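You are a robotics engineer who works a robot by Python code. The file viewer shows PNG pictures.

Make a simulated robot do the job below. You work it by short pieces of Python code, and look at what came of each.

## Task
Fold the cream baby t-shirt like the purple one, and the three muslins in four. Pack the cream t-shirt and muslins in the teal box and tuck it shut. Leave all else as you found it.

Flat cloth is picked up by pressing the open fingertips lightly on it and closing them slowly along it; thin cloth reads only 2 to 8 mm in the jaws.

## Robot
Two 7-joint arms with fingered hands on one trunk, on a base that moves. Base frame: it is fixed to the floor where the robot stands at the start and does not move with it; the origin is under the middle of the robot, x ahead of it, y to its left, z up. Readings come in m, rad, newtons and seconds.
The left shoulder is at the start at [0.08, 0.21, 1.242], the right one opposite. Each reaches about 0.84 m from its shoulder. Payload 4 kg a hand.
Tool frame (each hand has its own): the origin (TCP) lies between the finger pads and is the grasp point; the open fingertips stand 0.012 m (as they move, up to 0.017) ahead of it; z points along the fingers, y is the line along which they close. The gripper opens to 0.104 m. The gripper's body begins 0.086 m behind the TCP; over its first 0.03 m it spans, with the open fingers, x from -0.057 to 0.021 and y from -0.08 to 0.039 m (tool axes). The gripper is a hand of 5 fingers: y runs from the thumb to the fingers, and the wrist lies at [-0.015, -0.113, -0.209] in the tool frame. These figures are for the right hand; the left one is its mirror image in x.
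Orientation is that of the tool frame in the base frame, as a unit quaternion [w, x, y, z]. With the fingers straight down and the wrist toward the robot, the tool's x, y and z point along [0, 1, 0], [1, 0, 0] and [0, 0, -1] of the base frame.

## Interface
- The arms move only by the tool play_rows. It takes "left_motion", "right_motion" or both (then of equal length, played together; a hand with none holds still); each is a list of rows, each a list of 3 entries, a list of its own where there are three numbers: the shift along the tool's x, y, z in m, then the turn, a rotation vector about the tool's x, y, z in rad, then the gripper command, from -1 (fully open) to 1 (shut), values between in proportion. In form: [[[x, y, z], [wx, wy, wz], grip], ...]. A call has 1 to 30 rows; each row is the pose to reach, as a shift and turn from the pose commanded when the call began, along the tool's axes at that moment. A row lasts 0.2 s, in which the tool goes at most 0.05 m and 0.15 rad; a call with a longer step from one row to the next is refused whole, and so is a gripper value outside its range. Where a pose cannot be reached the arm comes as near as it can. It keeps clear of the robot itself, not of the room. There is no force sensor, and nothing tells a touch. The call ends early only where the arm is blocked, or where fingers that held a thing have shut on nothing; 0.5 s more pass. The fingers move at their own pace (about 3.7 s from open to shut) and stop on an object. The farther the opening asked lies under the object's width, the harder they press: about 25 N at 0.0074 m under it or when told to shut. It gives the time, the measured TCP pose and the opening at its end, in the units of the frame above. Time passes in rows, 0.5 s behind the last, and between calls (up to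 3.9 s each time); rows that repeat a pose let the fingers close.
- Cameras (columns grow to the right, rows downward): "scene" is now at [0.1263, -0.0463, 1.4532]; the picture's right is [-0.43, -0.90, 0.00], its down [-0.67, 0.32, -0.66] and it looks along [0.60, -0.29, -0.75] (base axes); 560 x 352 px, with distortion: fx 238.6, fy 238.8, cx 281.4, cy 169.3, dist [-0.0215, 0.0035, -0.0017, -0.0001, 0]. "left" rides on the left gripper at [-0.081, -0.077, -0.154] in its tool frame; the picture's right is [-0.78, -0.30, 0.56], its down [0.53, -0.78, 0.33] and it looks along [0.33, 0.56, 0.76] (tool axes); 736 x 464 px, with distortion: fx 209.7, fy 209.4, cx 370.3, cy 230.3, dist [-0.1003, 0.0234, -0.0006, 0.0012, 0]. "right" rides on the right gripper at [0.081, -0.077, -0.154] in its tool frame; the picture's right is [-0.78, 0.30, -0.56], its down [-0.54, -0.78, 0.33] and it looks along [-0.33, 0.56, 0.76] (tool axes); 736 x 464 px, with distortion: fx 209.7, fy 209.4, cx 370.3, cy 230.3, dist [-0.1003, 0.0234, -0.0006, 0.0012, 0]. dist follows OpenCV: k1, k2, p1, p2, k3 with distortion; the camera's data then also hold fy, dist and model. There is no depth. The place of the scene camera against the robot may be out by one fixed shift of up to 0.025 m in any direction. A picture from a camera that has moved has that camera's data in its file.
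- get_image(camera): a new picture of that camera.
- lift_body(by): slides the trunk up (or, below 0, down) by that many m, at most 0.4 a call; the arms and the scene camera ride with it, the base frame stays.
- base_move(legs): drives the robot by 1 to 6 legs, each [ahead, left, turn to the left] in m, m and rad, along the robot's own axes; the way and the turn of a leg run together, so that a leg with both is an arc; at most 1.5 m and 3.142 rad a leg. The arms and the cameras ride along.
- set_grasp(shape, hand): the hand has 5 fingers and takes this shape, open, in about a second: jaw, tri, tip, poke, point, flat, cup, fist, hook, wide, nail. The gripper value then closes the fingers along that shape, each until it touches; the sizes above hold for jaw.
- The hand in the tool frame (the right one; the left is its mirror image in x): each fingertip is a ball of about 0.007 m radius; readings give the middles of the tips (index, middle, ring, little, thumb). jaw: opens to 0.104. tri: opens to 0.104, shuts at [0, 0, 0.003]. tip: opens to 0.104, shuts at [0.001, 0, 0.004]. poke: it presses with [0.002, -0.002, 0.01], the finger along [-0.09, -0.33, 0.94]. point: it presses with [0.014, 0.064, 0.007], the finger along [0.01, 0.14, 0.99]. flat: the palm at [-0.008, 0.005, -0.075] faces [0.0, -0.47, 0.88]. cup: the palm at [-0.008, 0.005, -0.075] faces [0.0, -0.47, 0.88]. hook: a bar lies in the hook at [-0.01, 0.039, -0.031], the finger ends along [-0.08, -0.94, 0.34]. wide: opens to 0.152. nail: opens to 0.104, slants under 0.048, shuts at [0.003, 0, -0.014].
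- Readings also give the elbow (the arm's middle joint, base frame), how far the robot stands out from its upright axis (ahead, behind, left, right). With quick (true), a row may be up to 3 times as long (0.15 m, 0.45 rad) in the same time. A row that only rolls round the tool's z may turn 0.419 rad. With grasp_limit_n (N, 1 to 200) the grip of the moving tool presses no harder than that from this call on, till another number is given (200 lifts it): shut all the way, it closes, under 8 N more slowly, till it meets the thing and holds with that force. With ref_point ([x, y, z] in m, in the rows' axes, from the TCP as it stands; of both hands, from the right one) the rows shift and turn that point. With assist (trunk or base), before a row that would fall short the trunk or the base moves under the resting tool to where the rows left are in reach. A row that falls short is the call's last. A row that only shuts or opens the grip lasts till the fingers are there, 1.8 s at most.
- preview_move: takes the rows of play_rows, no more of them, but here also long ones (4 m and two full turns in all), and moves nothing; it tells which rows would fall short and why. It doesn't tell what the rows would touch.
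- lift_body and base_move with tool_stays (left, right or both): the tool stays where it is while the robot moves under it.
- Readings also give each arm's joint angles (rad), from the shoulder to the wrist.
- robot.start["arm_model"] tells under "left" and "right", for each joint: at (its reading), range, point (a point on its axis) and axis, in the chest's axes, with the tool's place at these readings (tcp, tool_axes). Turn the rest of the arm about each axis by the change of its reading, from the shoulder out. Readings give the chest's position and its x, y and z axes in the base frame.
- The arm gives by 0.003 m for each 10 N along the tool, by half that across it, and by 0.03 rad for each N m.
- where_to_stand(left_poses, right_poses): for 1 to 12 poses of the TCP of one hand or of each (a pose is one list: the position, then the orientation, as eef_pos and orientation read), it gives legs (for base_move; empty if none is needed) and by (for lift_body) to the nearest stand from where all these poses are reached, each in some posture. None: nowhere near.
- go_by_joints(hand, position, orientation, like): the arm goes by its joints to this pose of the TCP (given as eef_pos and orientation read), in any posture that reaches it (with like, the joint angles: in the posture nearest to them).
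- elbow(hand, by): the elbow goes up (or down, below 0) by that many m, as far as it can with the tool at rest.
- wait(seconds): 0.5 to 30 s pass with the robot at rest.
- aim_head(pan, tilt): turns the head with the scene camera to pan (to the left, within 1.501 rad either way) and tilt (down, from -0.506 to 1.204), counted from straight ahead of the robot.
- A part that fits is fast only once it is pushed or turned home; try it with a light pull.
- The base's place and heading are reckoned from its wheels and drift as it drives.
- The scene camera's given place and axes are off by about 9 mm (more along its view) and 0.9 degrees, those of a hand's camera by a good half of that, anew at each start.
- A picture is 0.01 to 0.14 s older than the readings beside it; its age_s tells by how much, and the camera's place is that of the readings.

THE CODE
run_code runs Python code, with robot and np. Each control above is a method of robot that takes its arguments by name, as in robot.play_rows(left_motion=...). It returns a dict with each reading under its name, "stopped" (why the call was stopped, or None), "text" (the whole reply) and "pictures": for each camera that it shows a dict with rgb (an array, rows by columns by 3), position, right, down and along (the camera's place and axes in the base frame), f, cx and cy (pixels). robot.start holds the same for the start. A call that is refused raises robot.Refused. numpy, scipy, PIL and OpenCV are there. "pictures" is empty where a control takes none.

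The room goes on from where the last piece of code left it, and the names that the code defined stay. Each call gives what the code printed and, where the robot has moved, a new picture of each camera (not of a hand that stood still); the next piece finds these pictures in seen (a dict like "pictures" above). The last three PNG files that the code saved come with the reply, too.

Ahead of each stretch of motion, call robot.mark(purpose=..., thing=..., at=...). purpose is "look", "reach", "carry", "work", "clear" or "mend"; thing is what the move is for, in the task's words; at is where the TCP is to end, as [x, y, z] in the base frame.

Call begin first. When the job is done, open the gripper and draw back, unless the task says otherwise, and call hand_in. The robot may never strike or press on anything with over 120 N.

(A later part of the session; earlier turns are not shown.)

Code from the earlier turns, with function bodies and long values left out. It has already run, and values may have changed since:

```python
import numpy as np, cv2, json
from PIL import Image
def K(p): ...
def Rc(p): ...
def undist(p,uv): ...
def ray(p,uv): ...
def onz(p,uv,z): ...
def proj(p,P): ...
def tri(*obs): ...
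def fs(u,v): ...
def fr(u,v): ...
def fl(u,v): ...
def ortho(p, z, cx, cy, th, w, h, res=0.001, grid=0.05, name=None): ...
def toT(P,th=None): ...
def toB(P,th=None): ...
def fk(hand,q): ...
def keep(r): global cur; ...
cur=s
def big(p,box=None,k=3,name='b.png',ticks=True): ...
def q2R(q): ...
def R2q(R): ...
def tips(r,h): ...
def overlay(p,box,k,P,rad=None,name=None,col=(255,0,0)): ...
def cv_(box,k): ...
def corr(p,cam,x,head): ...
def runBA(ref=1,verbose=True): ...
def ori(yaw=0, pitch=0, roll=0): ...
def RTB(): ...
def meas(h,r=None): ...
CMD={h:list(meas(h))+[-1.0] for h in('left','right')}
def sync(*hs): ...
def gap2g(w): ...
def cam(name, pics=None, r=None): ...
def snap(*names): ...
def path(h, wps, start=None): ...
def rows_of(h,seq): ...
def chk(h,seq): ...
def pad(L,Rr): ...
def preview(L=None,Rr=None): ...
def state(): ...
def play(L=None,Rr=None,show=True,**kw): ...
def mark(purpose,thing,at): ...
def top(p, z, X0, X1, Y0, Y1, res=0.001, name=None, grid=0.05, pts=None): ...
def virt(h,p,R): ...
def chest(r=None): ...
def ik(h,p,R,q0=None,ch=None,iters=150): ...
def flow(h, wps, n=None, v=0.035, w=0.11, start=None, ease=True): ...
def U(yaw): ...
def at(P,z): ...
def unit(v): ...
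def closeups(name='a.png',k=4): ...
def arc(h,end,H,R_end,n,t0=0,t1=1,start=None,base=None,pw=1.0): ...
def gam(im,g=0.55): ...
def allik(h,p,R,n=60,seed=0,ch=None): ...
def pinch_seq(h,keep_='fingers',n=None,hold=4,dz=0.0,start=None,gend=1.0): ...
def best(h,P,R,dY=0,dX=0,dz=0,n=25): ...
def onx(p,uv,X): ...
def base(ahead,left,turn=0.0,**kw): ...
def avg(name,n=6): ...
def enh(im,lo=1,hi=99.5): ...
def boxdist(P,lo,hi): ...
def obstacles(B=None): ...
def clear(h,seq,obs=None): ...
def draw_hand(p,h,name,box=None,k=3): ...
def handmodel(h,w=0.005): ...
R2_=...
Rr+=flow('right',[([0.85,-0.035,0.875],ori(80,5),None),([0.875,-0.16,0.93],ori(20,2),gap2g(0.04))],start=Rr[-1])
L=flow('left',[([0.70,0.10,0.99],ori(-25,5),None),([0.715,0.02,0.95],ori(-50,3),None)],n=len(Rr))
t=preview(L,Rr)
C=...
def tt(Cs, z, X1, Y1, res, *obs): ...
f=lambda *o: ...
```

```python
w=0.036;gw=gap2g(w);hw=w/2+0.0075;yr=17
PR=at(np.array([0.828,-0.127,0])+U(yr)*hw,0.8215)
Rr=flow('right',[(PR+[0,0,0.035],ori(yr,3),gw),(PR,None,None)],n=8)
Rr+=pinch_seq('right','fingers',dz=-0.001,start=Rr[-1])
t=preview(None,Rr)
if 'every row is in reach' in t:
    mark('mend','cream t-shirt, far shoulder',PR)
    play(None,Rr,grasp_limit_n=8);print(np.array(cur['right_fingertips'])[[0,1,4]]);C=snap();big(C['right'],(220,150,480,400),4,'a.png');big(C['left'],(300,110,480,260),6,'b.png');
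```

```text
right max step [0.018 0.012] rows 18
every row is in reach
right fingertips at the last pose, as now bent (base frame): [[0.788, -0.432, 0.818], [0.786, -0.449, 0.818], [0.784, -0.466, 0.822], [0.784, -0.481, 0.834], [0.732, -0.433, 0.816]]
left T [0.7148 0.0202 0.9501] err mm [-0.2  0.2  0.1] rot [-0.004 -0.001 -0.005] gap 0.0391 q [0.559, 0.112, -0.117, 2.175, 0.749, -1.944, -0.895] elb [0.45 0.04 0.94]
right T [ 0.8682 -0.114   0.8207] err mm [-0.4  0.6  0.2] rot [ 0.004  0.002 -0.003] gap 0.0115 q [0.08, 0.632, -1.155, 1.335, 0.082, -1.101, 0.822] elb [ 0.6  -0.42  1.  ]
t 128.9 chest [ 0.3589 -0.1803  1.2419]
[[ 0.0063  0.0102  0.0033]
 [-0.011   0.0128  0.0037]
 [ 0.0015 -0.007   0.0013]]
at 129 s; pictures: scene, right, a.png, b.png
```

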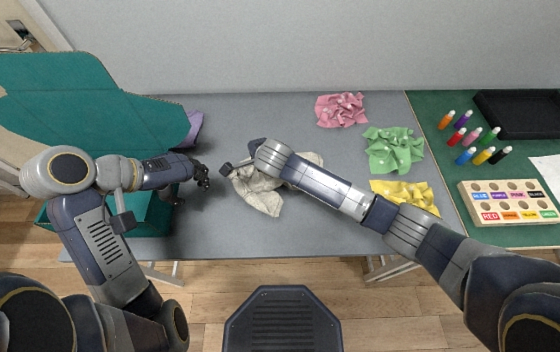

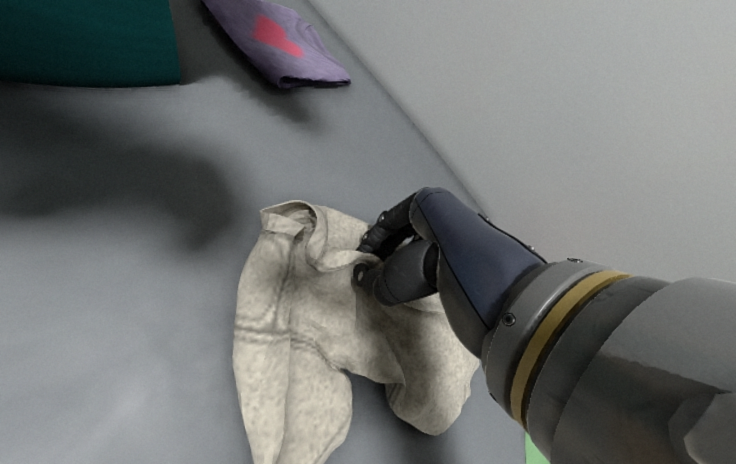

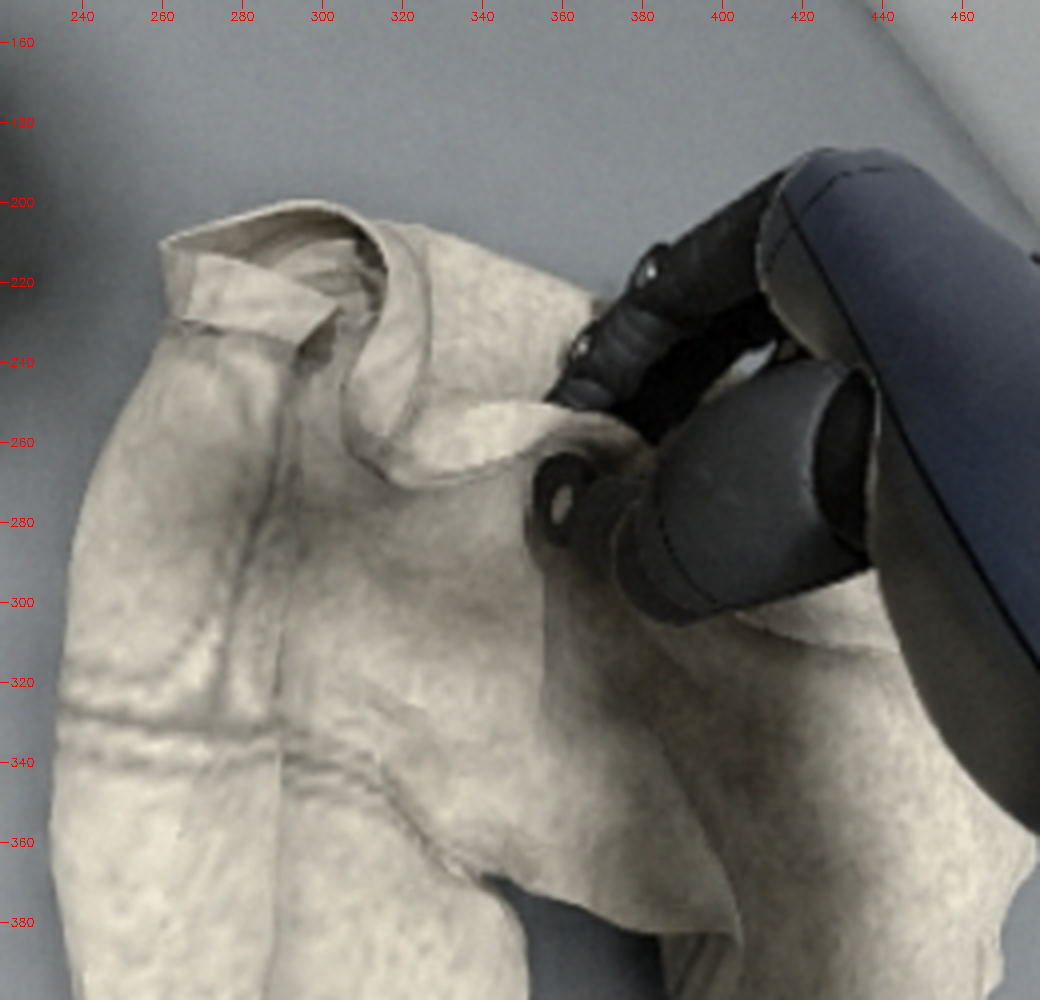

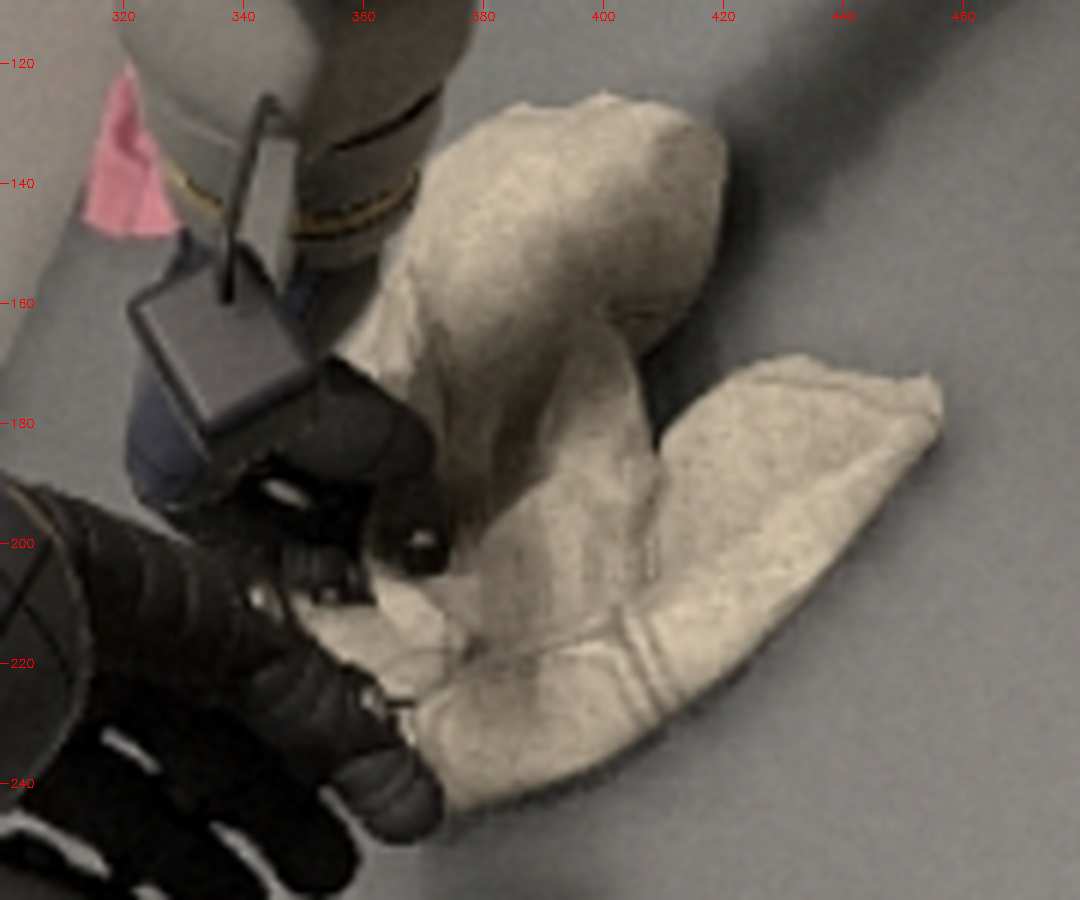

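```python
Rr=flow('right',[([0.905,-0.105,0.865],ori(42,3),None),([0.945,-0.085,0.865],ori(72,3),None)],n=11)
w=0.036;gw=gap2g(w)
L=[tuple(CMD['left'])]*3+flow('left',[([0.765,-0.075,0.875],ori(-58,3),gw)],n=8)
t=preview(L,Rr)
if 'every row is in reach' in t:
    play(L,Rr);C=snap()
    top(C['right'],0.825,0.68,1.0,-0.25,0.02,0.0004,name='a.png');top(C['left'],0.825,0.68,1.0,-0.25,0.02,0.0004,name='b.png');big(C['left'],(300,130,520,350),5,'c.png');
```

```text
left max step [0.02  0.021] rows 11
right max step [0.014 0.107] rows 11
every row is in reach
left fingertips at the last pose, as now bent (base frame): [[0.678, -0.387, 0.872], [0.694, -0.385, 0.872], [0.711, -0.383, 0.877], [0.725, -0.382, 0.889], [0.674, -0.332, 0.871]]
right fingertips at the last pose, as now bent (base frame): [[0.844, -0.426, 0.863], [0.858, -0.436, 0.863], [0.868, -0.45, 0.865], [0.881, -0.458, 0.878], [0.837, -0.442, 0.864]]
left T [ 0.7646 -0.0741  0.875 ] err mm [-0.4  0.9  0. ] rot [ 0.006  0.    -0.006] gap 0.036 q [0.333, 0.082, -0.307, 1.904, 0.6, -1.567, -0.895] elb [0.44 0.04 0.94]
right T [ 0.9449 -0.0843  0.8652] err mm [-0.1  0.7  0.2] rot [-0.001  0.     0.001] gap 0.0077 q [-0.038, 1.035, -1.03, 0.74, 1.304, -0.941, -0.782] elb [ 0.69 -0.4   1.08]
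t 131.6 chest [ 0.3598 -0.1804  1.2421]
at 132 s; pictures: scene, right, left, a.png, b.png, c.png
```

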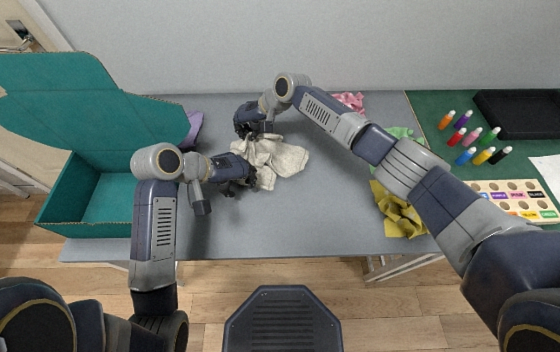

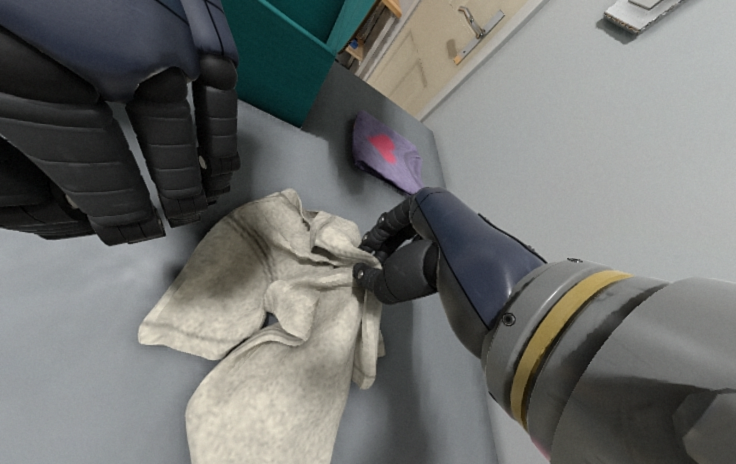

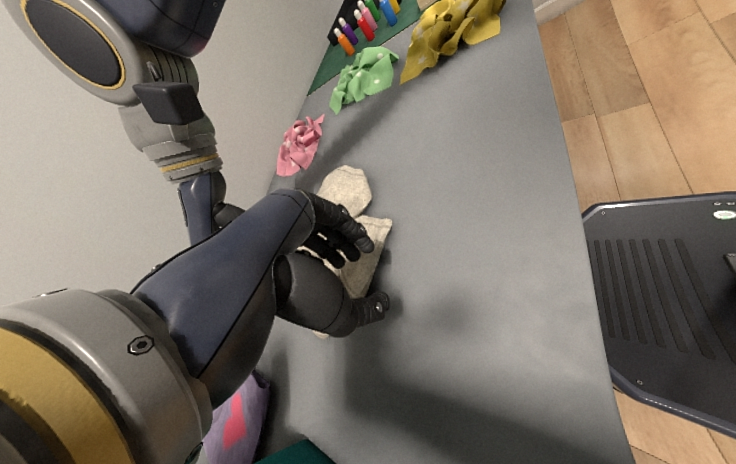

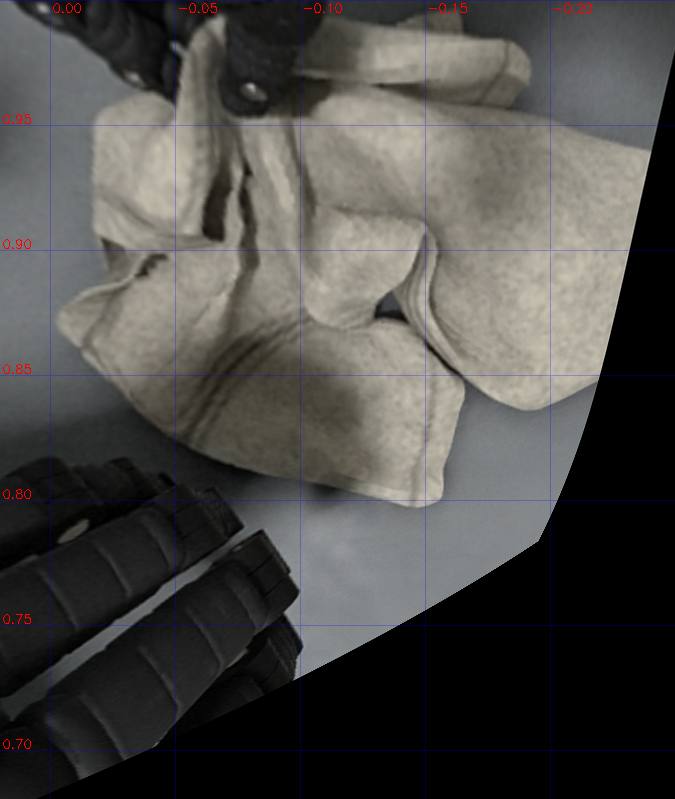

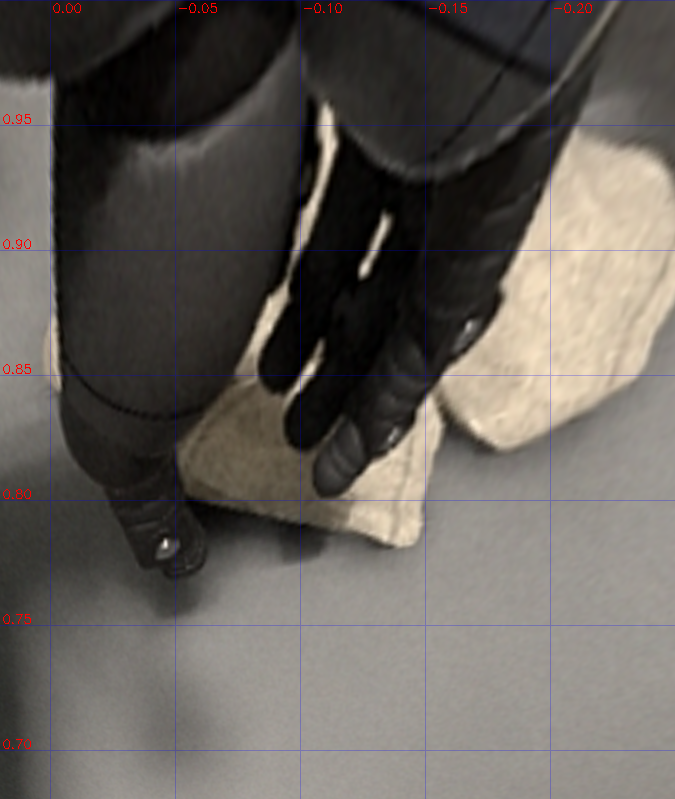

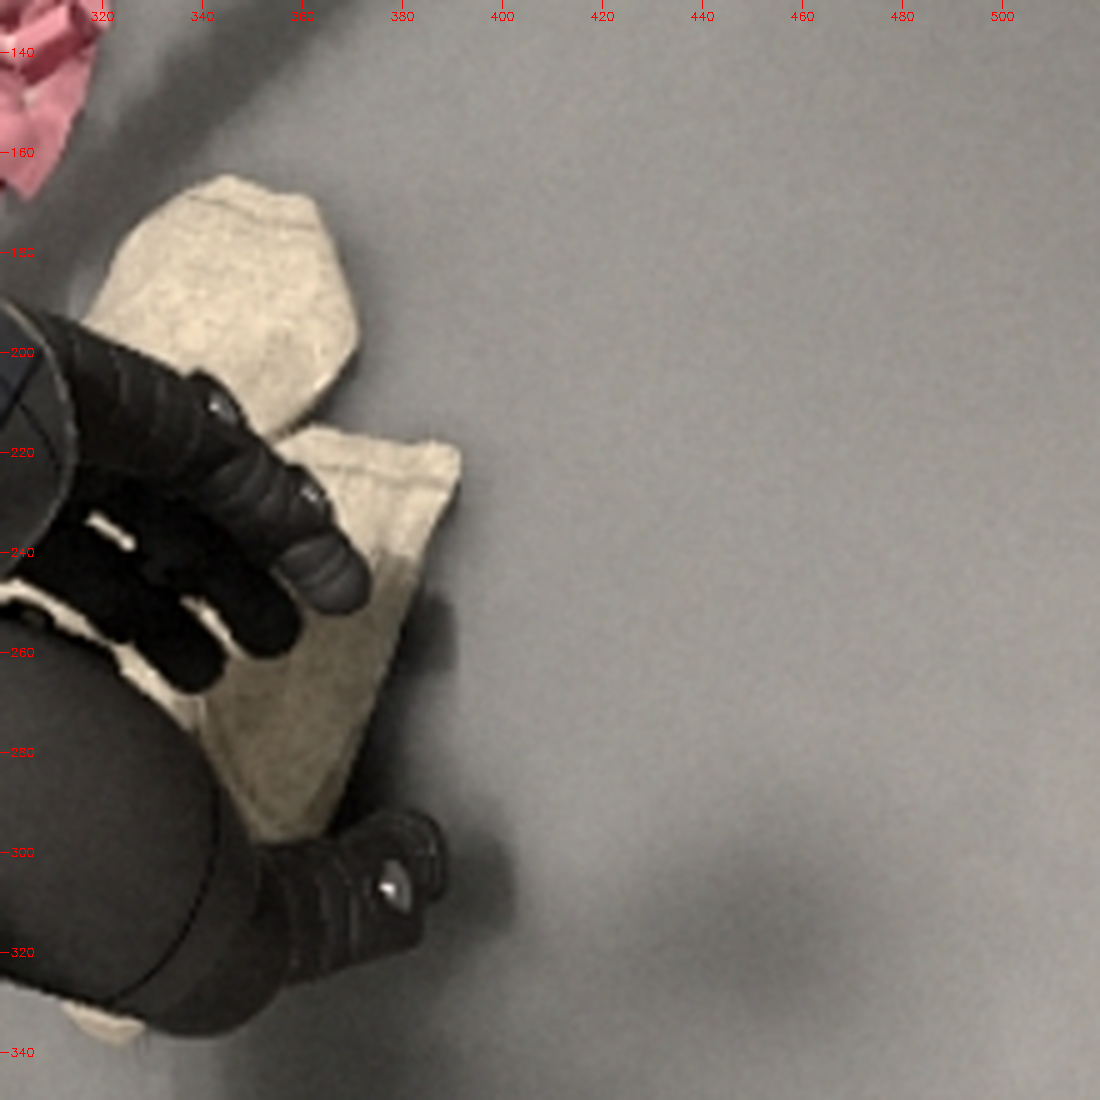

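```python
f=lambda *o: tt(C,0.825,1.0,0.02,0.0004,*o)
print('cuff tip',f(('right',441,503),('left',418,544)));print('cuff low',f(('right',464,382),('left',445,428)))
Rr=path('right',[([0.965,-0.095,0.835],ori(72,3),None,3),([0.965,-0.095,0.836],None,gap2g(0.03),5)])
Rr+=flow('right',[([0.968,-0.095,0.88],None,None),([0.975,-0.15,0.94],ori(45,3),gap2g(0.036))],start=Rr[-1])
t=preview(None,Rr)
if 'every row is in reach' in t:
    play(None,Rr);C=snap()
    top(C['right'],0.82,0.74,1.06,-0.30,0.05,0.0004,name='a.png');top(C['scene'],0.82,0.74,1.06,-0.30,0.05,0.0004,name='b.png');big(C['right'],(150,170,420,440),4,'c.png');
```

```text
cuff tip (array([ 0.7949, -0.157 ,  0.8062]), [0.0004, 0.0004])
cuff low (array([ 0.8474, -0.1683,  0.805 ]), [0.0009, 0.0009])
right max step [0.024 0.106] rows 15
every row is in reach
right fingertips at the last pose, as now bent (base frame): [[0.852, -0.5, 0.936], [0.858, -0.515, 0.937], [0.861, -0.533, 0.94], [0.867, -0.546, 0.952], [0.838, -0.51, 0.939]]
left T [ 0.7643 -0.0748  0.8749] err mm [-0.7  0.2 -0.1] rot [ 0.004 -0.     0.002] gap 0.036 q [0.333, 0.086, -0.307, 1.902, 0.606, -1.573, -0.899] elb [0.44 0.04 0.94]
right T [ 0.9748 -0.1503  0.9399] err mm [-0.2 -0.3 -0.1] rot [-0.005 -0.003 -0.001] gap 0.0363 q [0.201, 1.098, -1.152, 1.101, 0.981, -0.984, -0.04] elb [ 0.69 -0.46  1.1 ]
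t 136.4 chest [ 0.3596 -0.1809  1.2411]
at 136 s; pictures: scene, right, a.png, b.png, c.png
```

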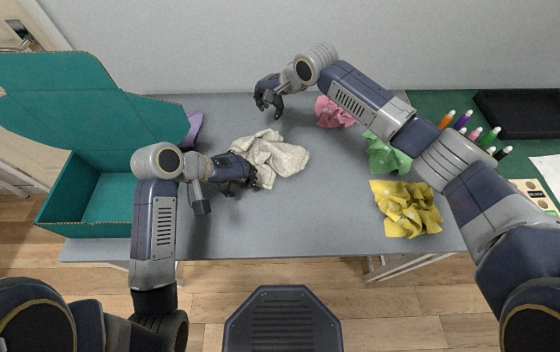

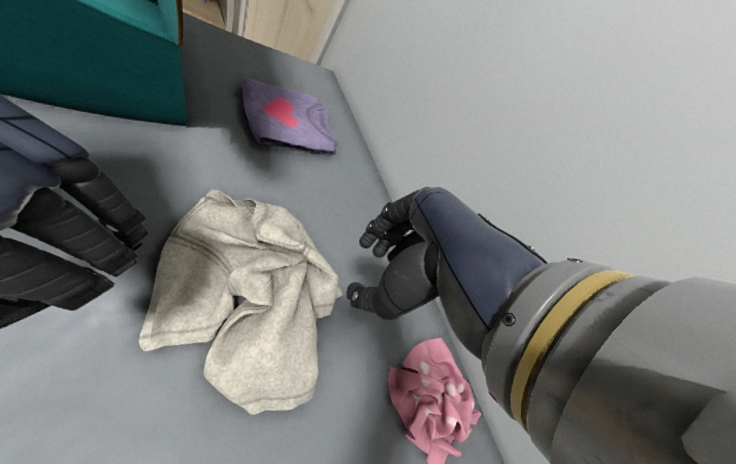

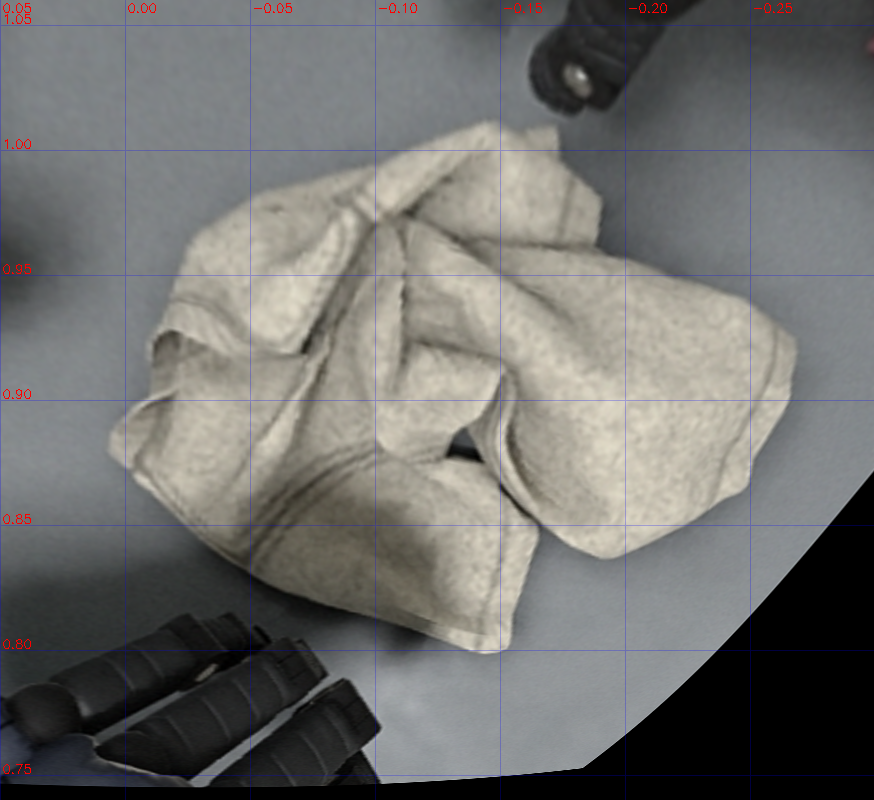

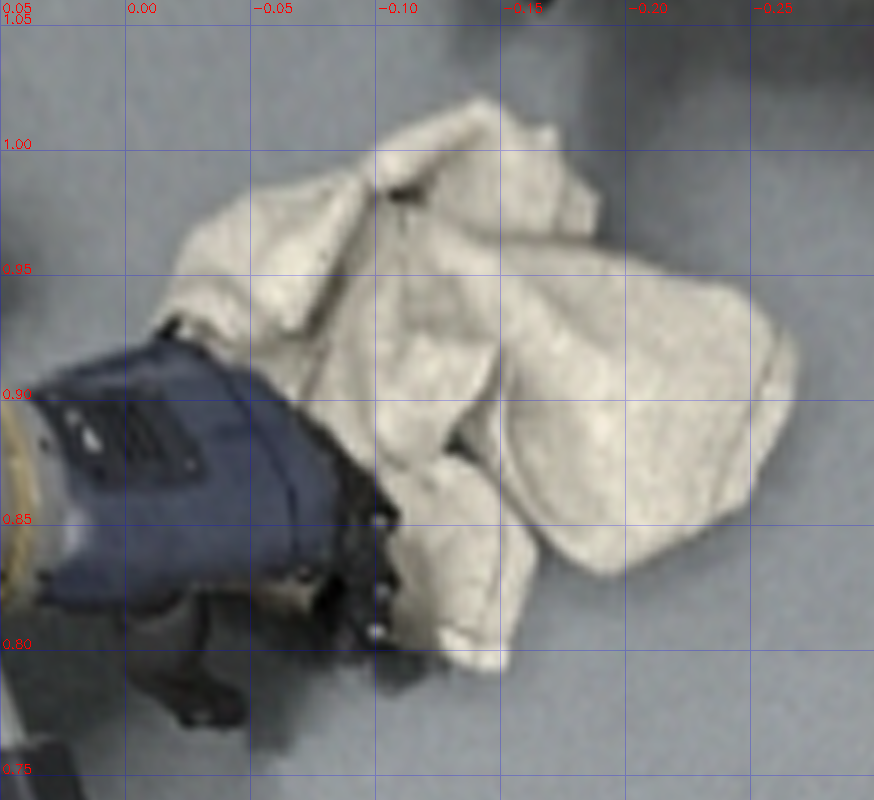

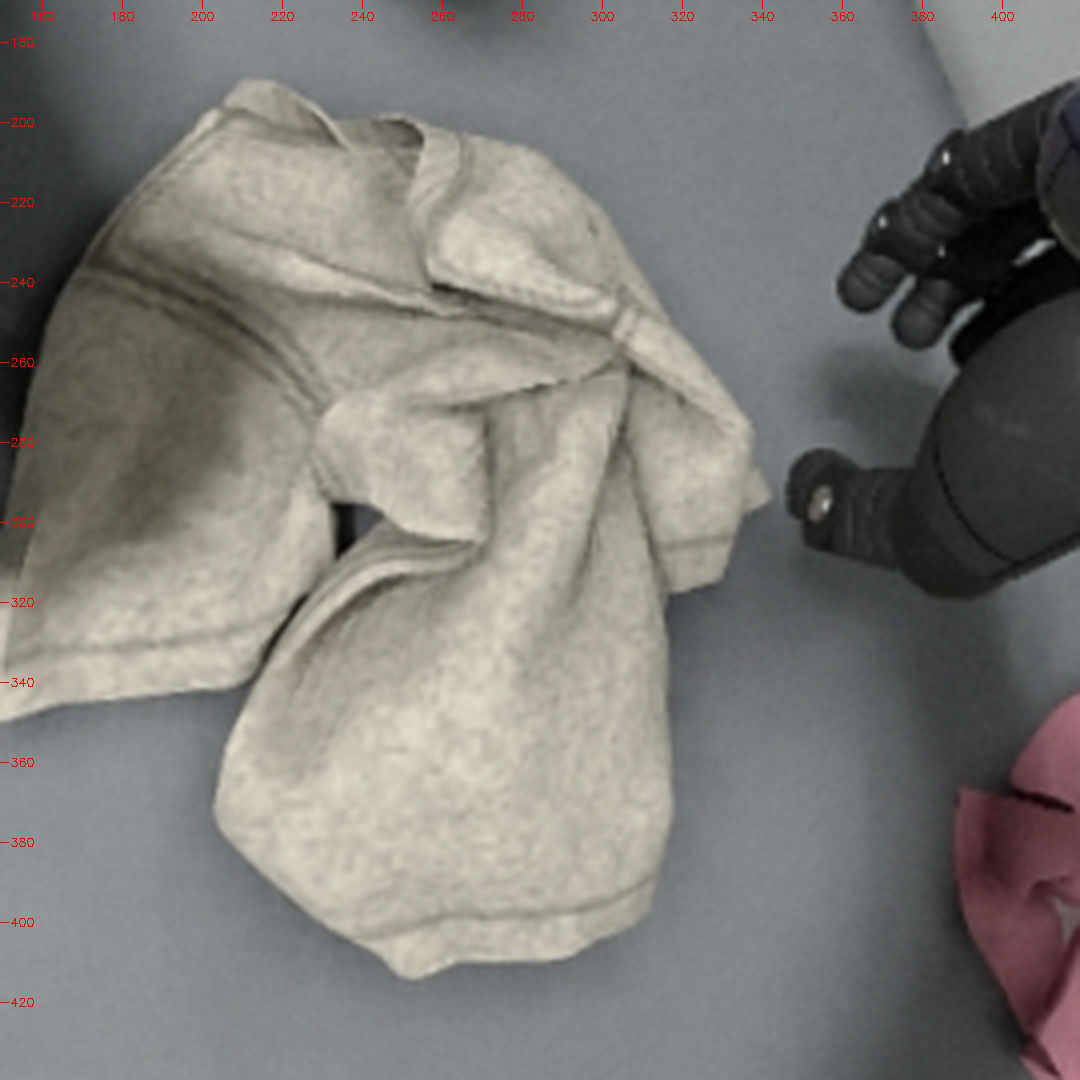

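```python
w=0.036;gw=gap2g(w);hw=w/2+0.0075;yl=-38
PL=at(np.array([0.825,-0.042,0])+U(yl)*hw,0.812)
L=flow('left',[(PL+[-0.005,0,0.035],ori(yl,4),gw),(PL,None,None)],n=8)
L+=pinch_seq('left','fingers',dz=0.0003,start=L[-1])
L2=flow('left',[([0.81,-0.06,0.84],ori(-50,4),None),([0.75,-0.065,0.835],ori(-62,4),None)],start=L[-1],v=0.02)
print(clear('left',L+L2));t=preview(L+L2)
if 'every row is in reach' in t:
    mark('mend','cream t-shirt, near shoulder',PL)
    play(L,grasp_limit_n=8);print(np.array(cur['left_fingertips'])[[0,1,4]])
    if cur['left_finger_gap']>0.003: play(L2)
    C=snap()
    top(C['right'],0.82,0.70,1.06,-0.30,0.05,0.0004,name='a.png');top(C['scene'],0.82,0.70,1.06,-0.30,0.05,0.0004,name='b.png');big(C['right'],(60,170,380,440),4,'c.png');
```

```text
{'wingR': 0.03}
left max step [0.019 0.073] rows 25
every row is in reach
left fingertips at the last pose, as now bent (base frame): [[0.665, -0.37, 0.833], [0.682, -0.37, 0.833], [0.699, -0.368, 0.837], [0.713, -0.367, 0.849], [0.666, -0.319, 0.83]]
left T [ 0.8586 -0.0674  0.8126] err mm [0.1 0.7 0.3] rot [-0.002 -0.    -0.001] gap 0.0127 q [0.255, 0.188, -0.307, 1.566, 0.473, -1.15, -0.651] elb [0.47 0.04 0.94]
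right T [ 0.9753 -0.1503  0.9402] err mm [ 0.3 -0.3  0.2] rot [-0.003 -0.004 -0.003] gap 0.0363 q [0.201, 1.1, -1.15, 1.1, 0.983, -0.984, -0.044] elb [ 0.69 -0.46  1.1 ]
t 140.5 chest [ 0.3598 -0.1808  1.2411]
[[-0.0057  0.0112  0.0032]
 [ 0.0113  0.0127  0.0029]
 [-0.0008 -0.0055  0.0006]]
left T [ 0.7494 -0.0641  0.8353] err mm [-0.6  0.9  0.3] rot [-0.002 -0.003 -0.004] gap 0.0071 q [0.367, -0.005, -0.251, 1.833, 0.654, -1.524, -1.112] elb [0.42 0.03 0.94]
right T [ 0.9752 -0.1503  0.9402] err mm [ 0.2 -0.3  0.2] rot [-0.003 -0.004 -0.003] gap 0.0363 q [0.199, 1.1, -1.15, 1.098, 0.984, -0.984, -0.045] elb [ 0.69 -0.46  1.1 ]
t 142.4 chest [ 0.3593 -0.1808  1.2411]
at 143 s; pictures: scene, left, a.png, b.png, c.png
```

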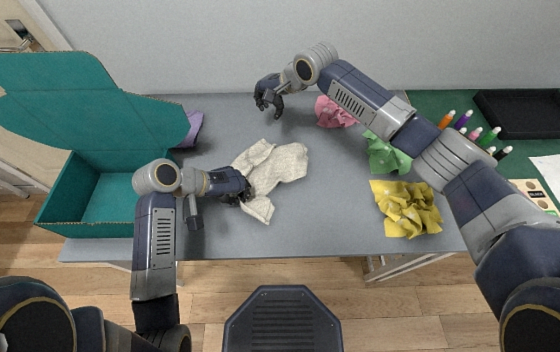

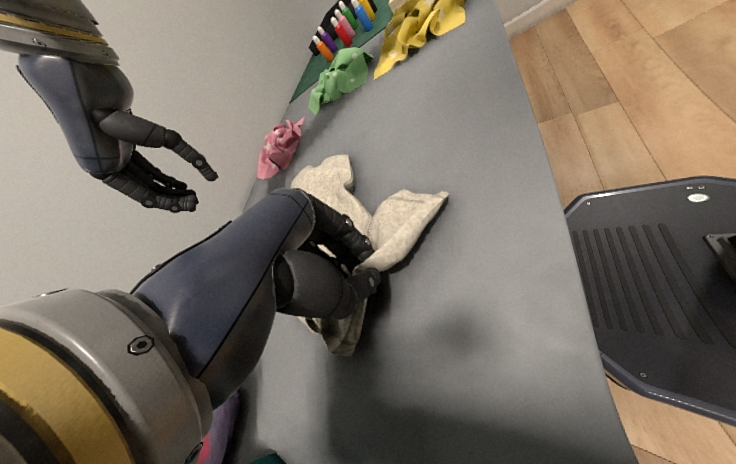

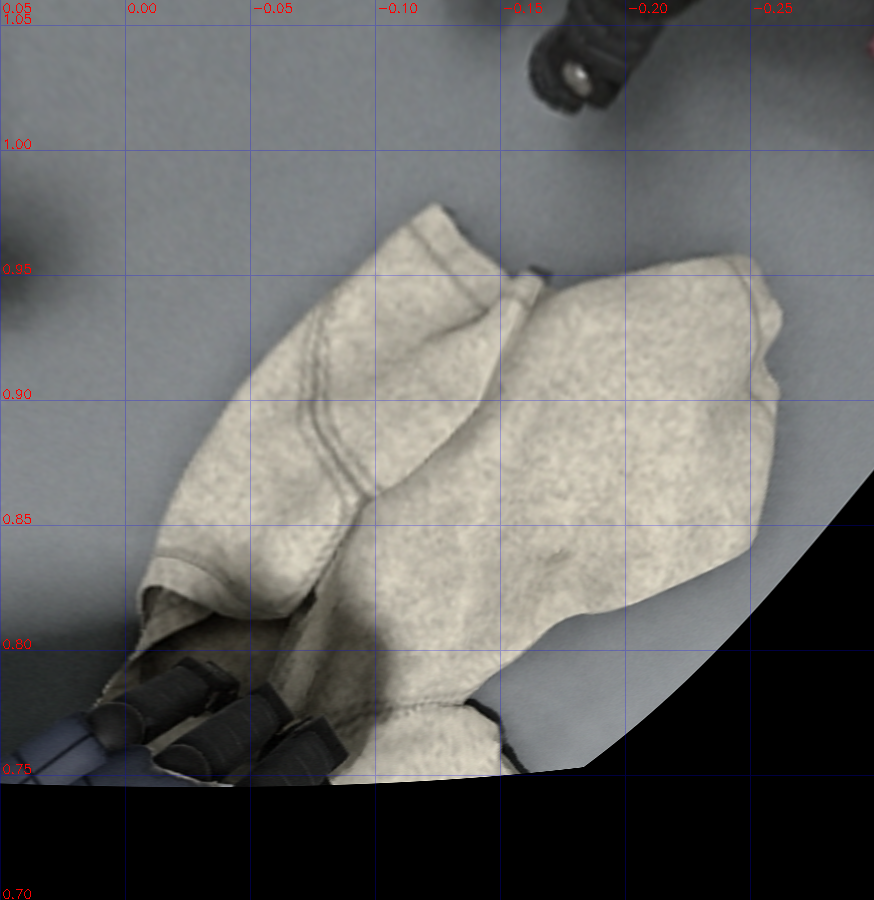

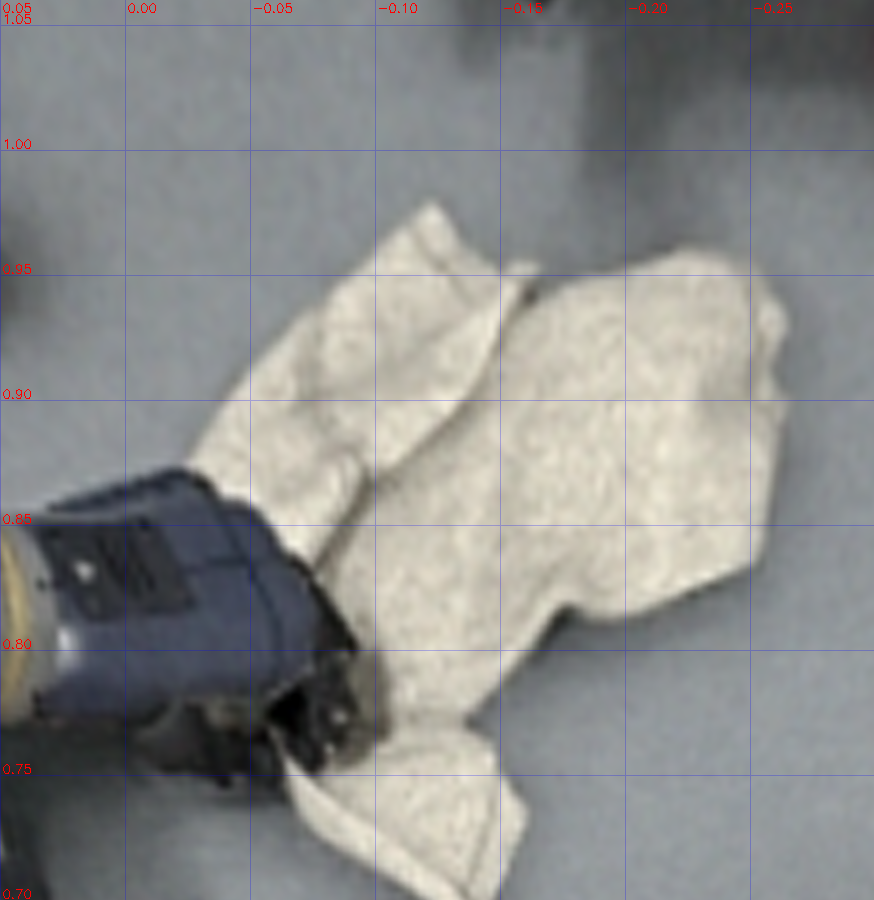

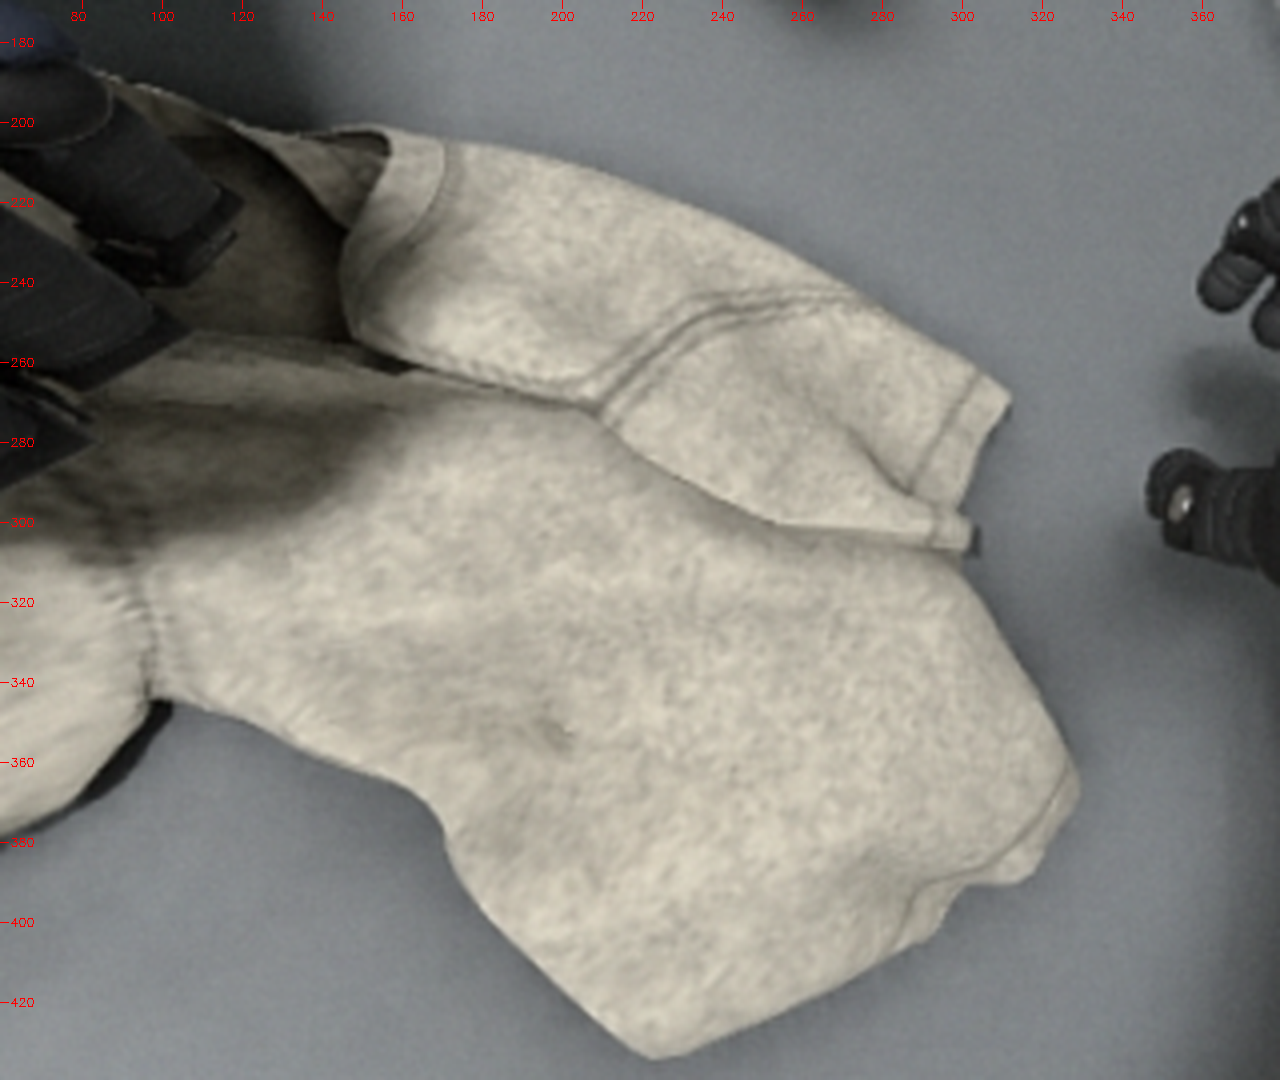

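```python
f=lambda *o: tt(C,0.82,1.06,0.05,0.0004,*o)
print('seam end',f(('right',368,495),('scene',366,478)));print('seam bend',f(('right',312,410),('scene',312,405)));print('cuff up',f(('right',545,272),('scene',535,268)));print('cuff low',f(('right',438,204),('scene',430,201)))
print('edge mid',f(('right',480,402),('scene',468,398)),f(('right',316,592),('scene',320,567)))
Image.fromarray(enh(big(avg('right'),(130,190,320,330),7,None))).save('a.png');Image.fromarray(enh(big(avg('scene'),(220,130,320,215),12,None))).save('b.png')
```

```text
seam end (array([ 0.8619, -0.0987,  0.8304]), [0.0009, 0.0009])
seam bend (array([ 0.8956, -0.0756,  0.8234]), [0.0002, 0.0002])
cuff up (array([ 0.9491, -0.166 ,  0.8252]), [0.0019, 0.0019])
cuff low (array([ 0.978 , -0.1238,  0.8215]), [0.0016, 0.0016])
edge mid (array([ 0.8988, -0.1398,  0.8228]), [0.0024, 0.0024]) (array([ 0.8249, -0.0805,  0.8342]), [0.0002, 0.0002])
at 143 s; pictures: a.png, b.png
```

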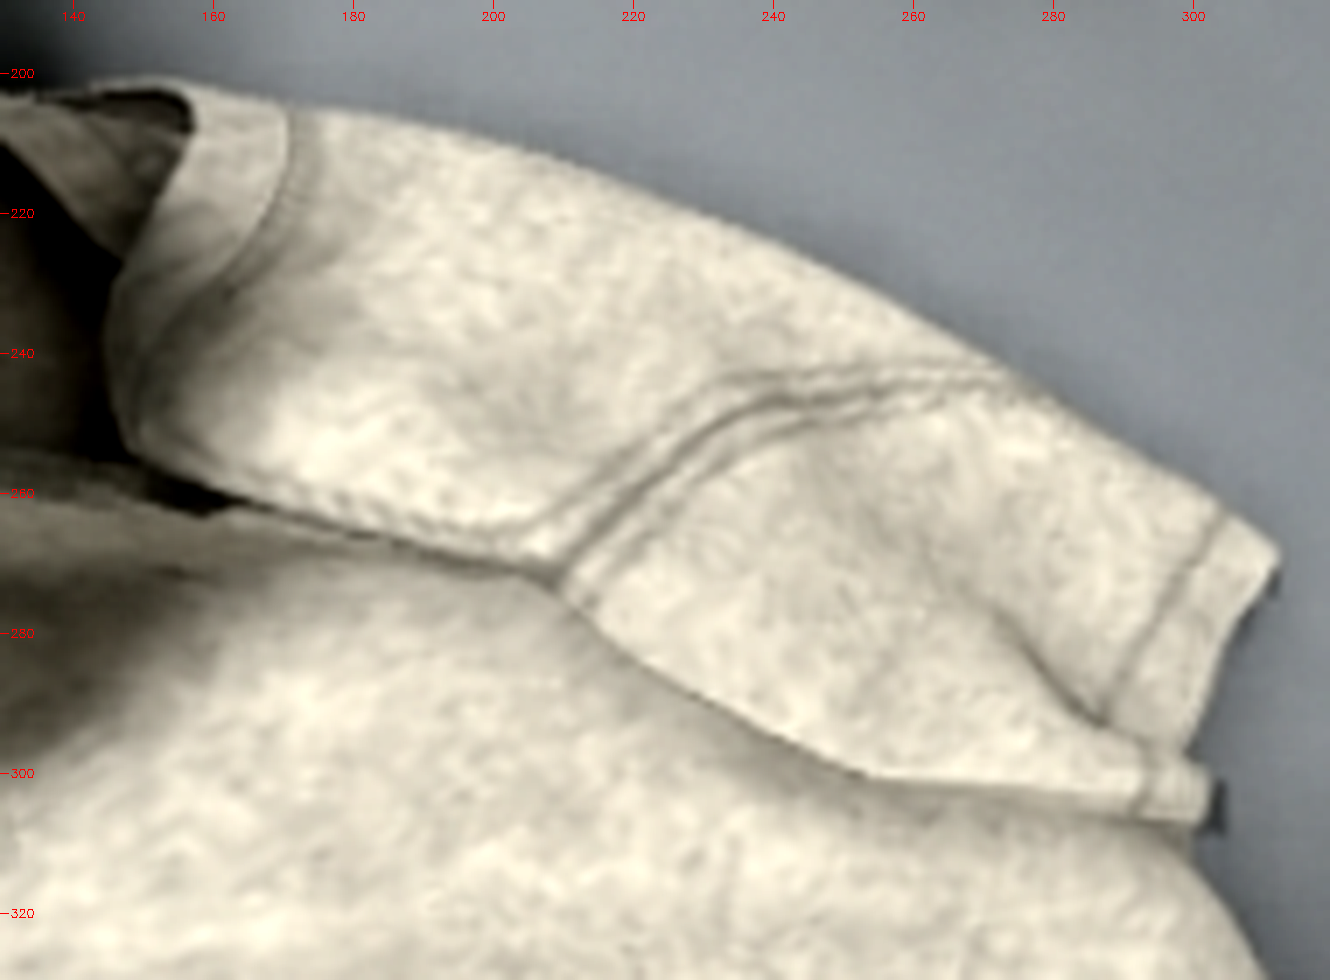

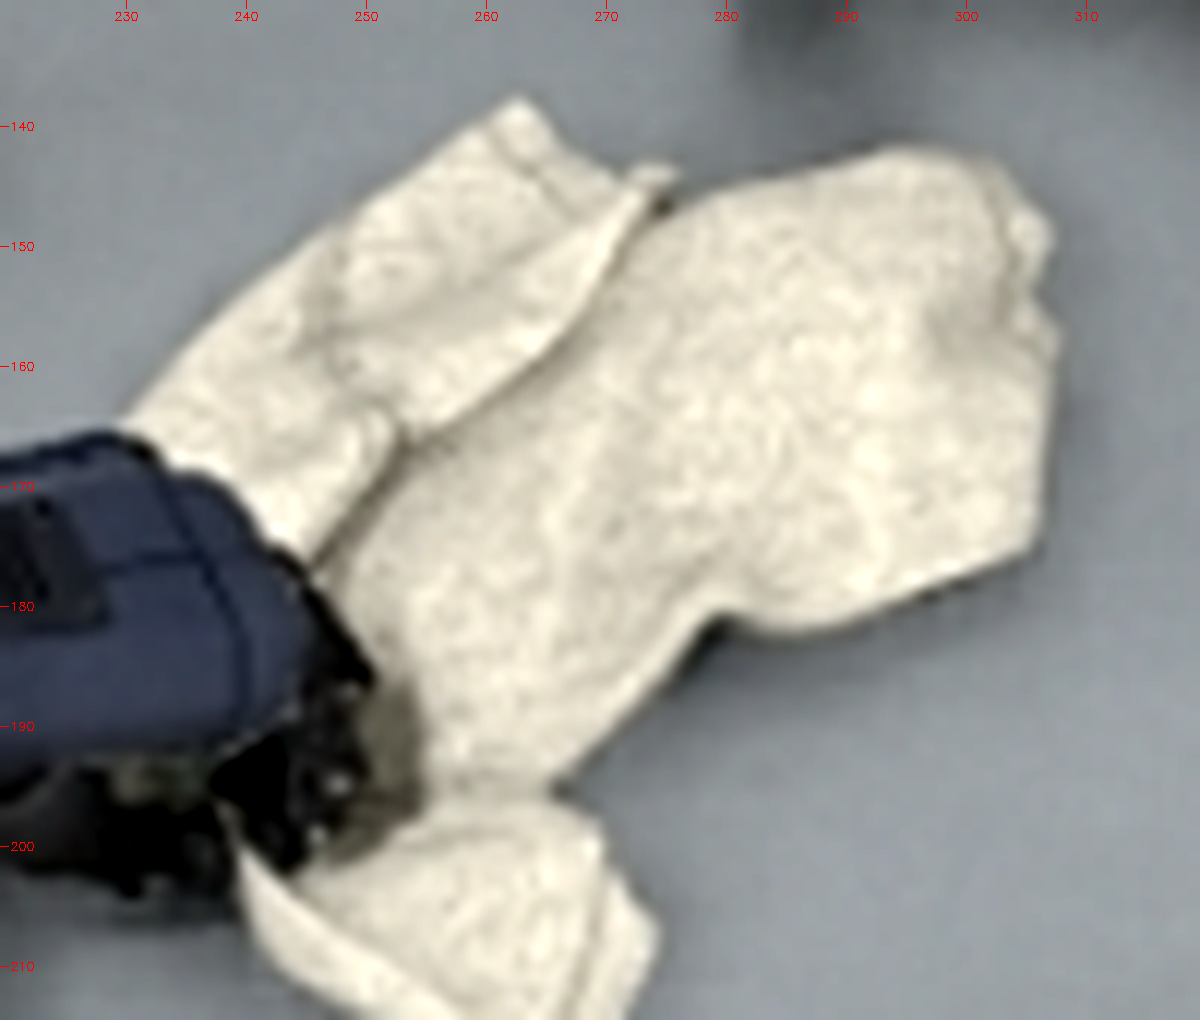

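```python
w=0.032;gw=gap2g(w);hw=w/2+0.0075;yr=60
PR=at(np.array([0.851,-0.105,0])+U(yr)*hw,0.830)
Rr=flow('right',[(PR+[0.004,-0.003,0.035],ori(yr,0),gw),(PR,None,None)],n=9)
Rr+=pinch_seq('right','mid',start=Rr[-1])
R2_=flow('right',[([0.895,-0.078,0.865],ori(66,3),None),([0.955,-0.065,0.865],ori(75,5),None)],start=Rr[-1],v=0.02)
t=preview(None,Rr+R2_)
if 'every row is in reach' in t:
    mark('mend','cream t-shirt, far shoulder',PR)
    play(None,Rr,grasp_limit_n=8);print(np.array(cur['right_fingertips'])[[0,1,4]]);C=snap();big(C['right'],(220,150,480,400),3,'a.png')
    if cur['right_finger_gap']>0.003:
        play(None,R2_);C=snap();big(C['right'],(120,150,480,464),3,'b.png');big(C['scene'],(180,110,340,240),7,'c.png')
```

```text
right max step [0.026 0.049] rows 25
every row is in reach
right fingertips at the last pose, as now bent (base frame): [[0.869, -0.399, 0.863], [0.883, -0.41, 0.863], [0.896, -0.42, 0.867], [0.909, -0.429, 0.879], [0.844, -0.443, 0.861]]
left T [ 0.7497 -0.064   0.8353] err mm [-0.3  1.   0.3] rot [-0.    -0.005 -0.004] gap 0.0074 q [0.365, -0.003, -0.253, 1.829, 0.654, -1.522, -1.112] elb [0.42 0.03 0.94]
right T [ 0.8632 -0.0846  0.8301] err mm [0.4 0.1 0.1] rot [ 0.002 -0.001  0.002] gap 0.0068 q [0.14, 0.871, -1.302, 1.178, 0.902, -0.869, -0.12] elb [ 0.66 -0.44  1.04]
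t 147.5 chest [ 0.3592 -0.1805  1.2418]
[[ 0.0061  0.009   0.0024]
 [-0.0107  0.0094  0.0039]
 [ 0.001  -0.0064  0.0005]]
left T [ 0.75   -0.0636  0.8353] err mm [0.  1.4 0.3] rot [-0.002 -0.003 -0.004] gap 0.0074 q [0.365, -0.005, -0.253, 1.829, 0.654, -1.52, -1.114] elb [0.42 0.03 0.94]
right T [ 0.9556 -0.0644  0.8651] err mm [0.6 0.6 0.1] rot [-0.001  0.002  0.001] gap 0.004 q [-0.122, 1.094, -1.042, 0.572, 1.466, -0.911, -0.942] elb [ 0.7  -0.38  1.1 ]
t 149.7 chest [ 0.3597 -0.1801  1.2424]
at 150 s; pictures: scene, right, a.png, b.png, c.png
```

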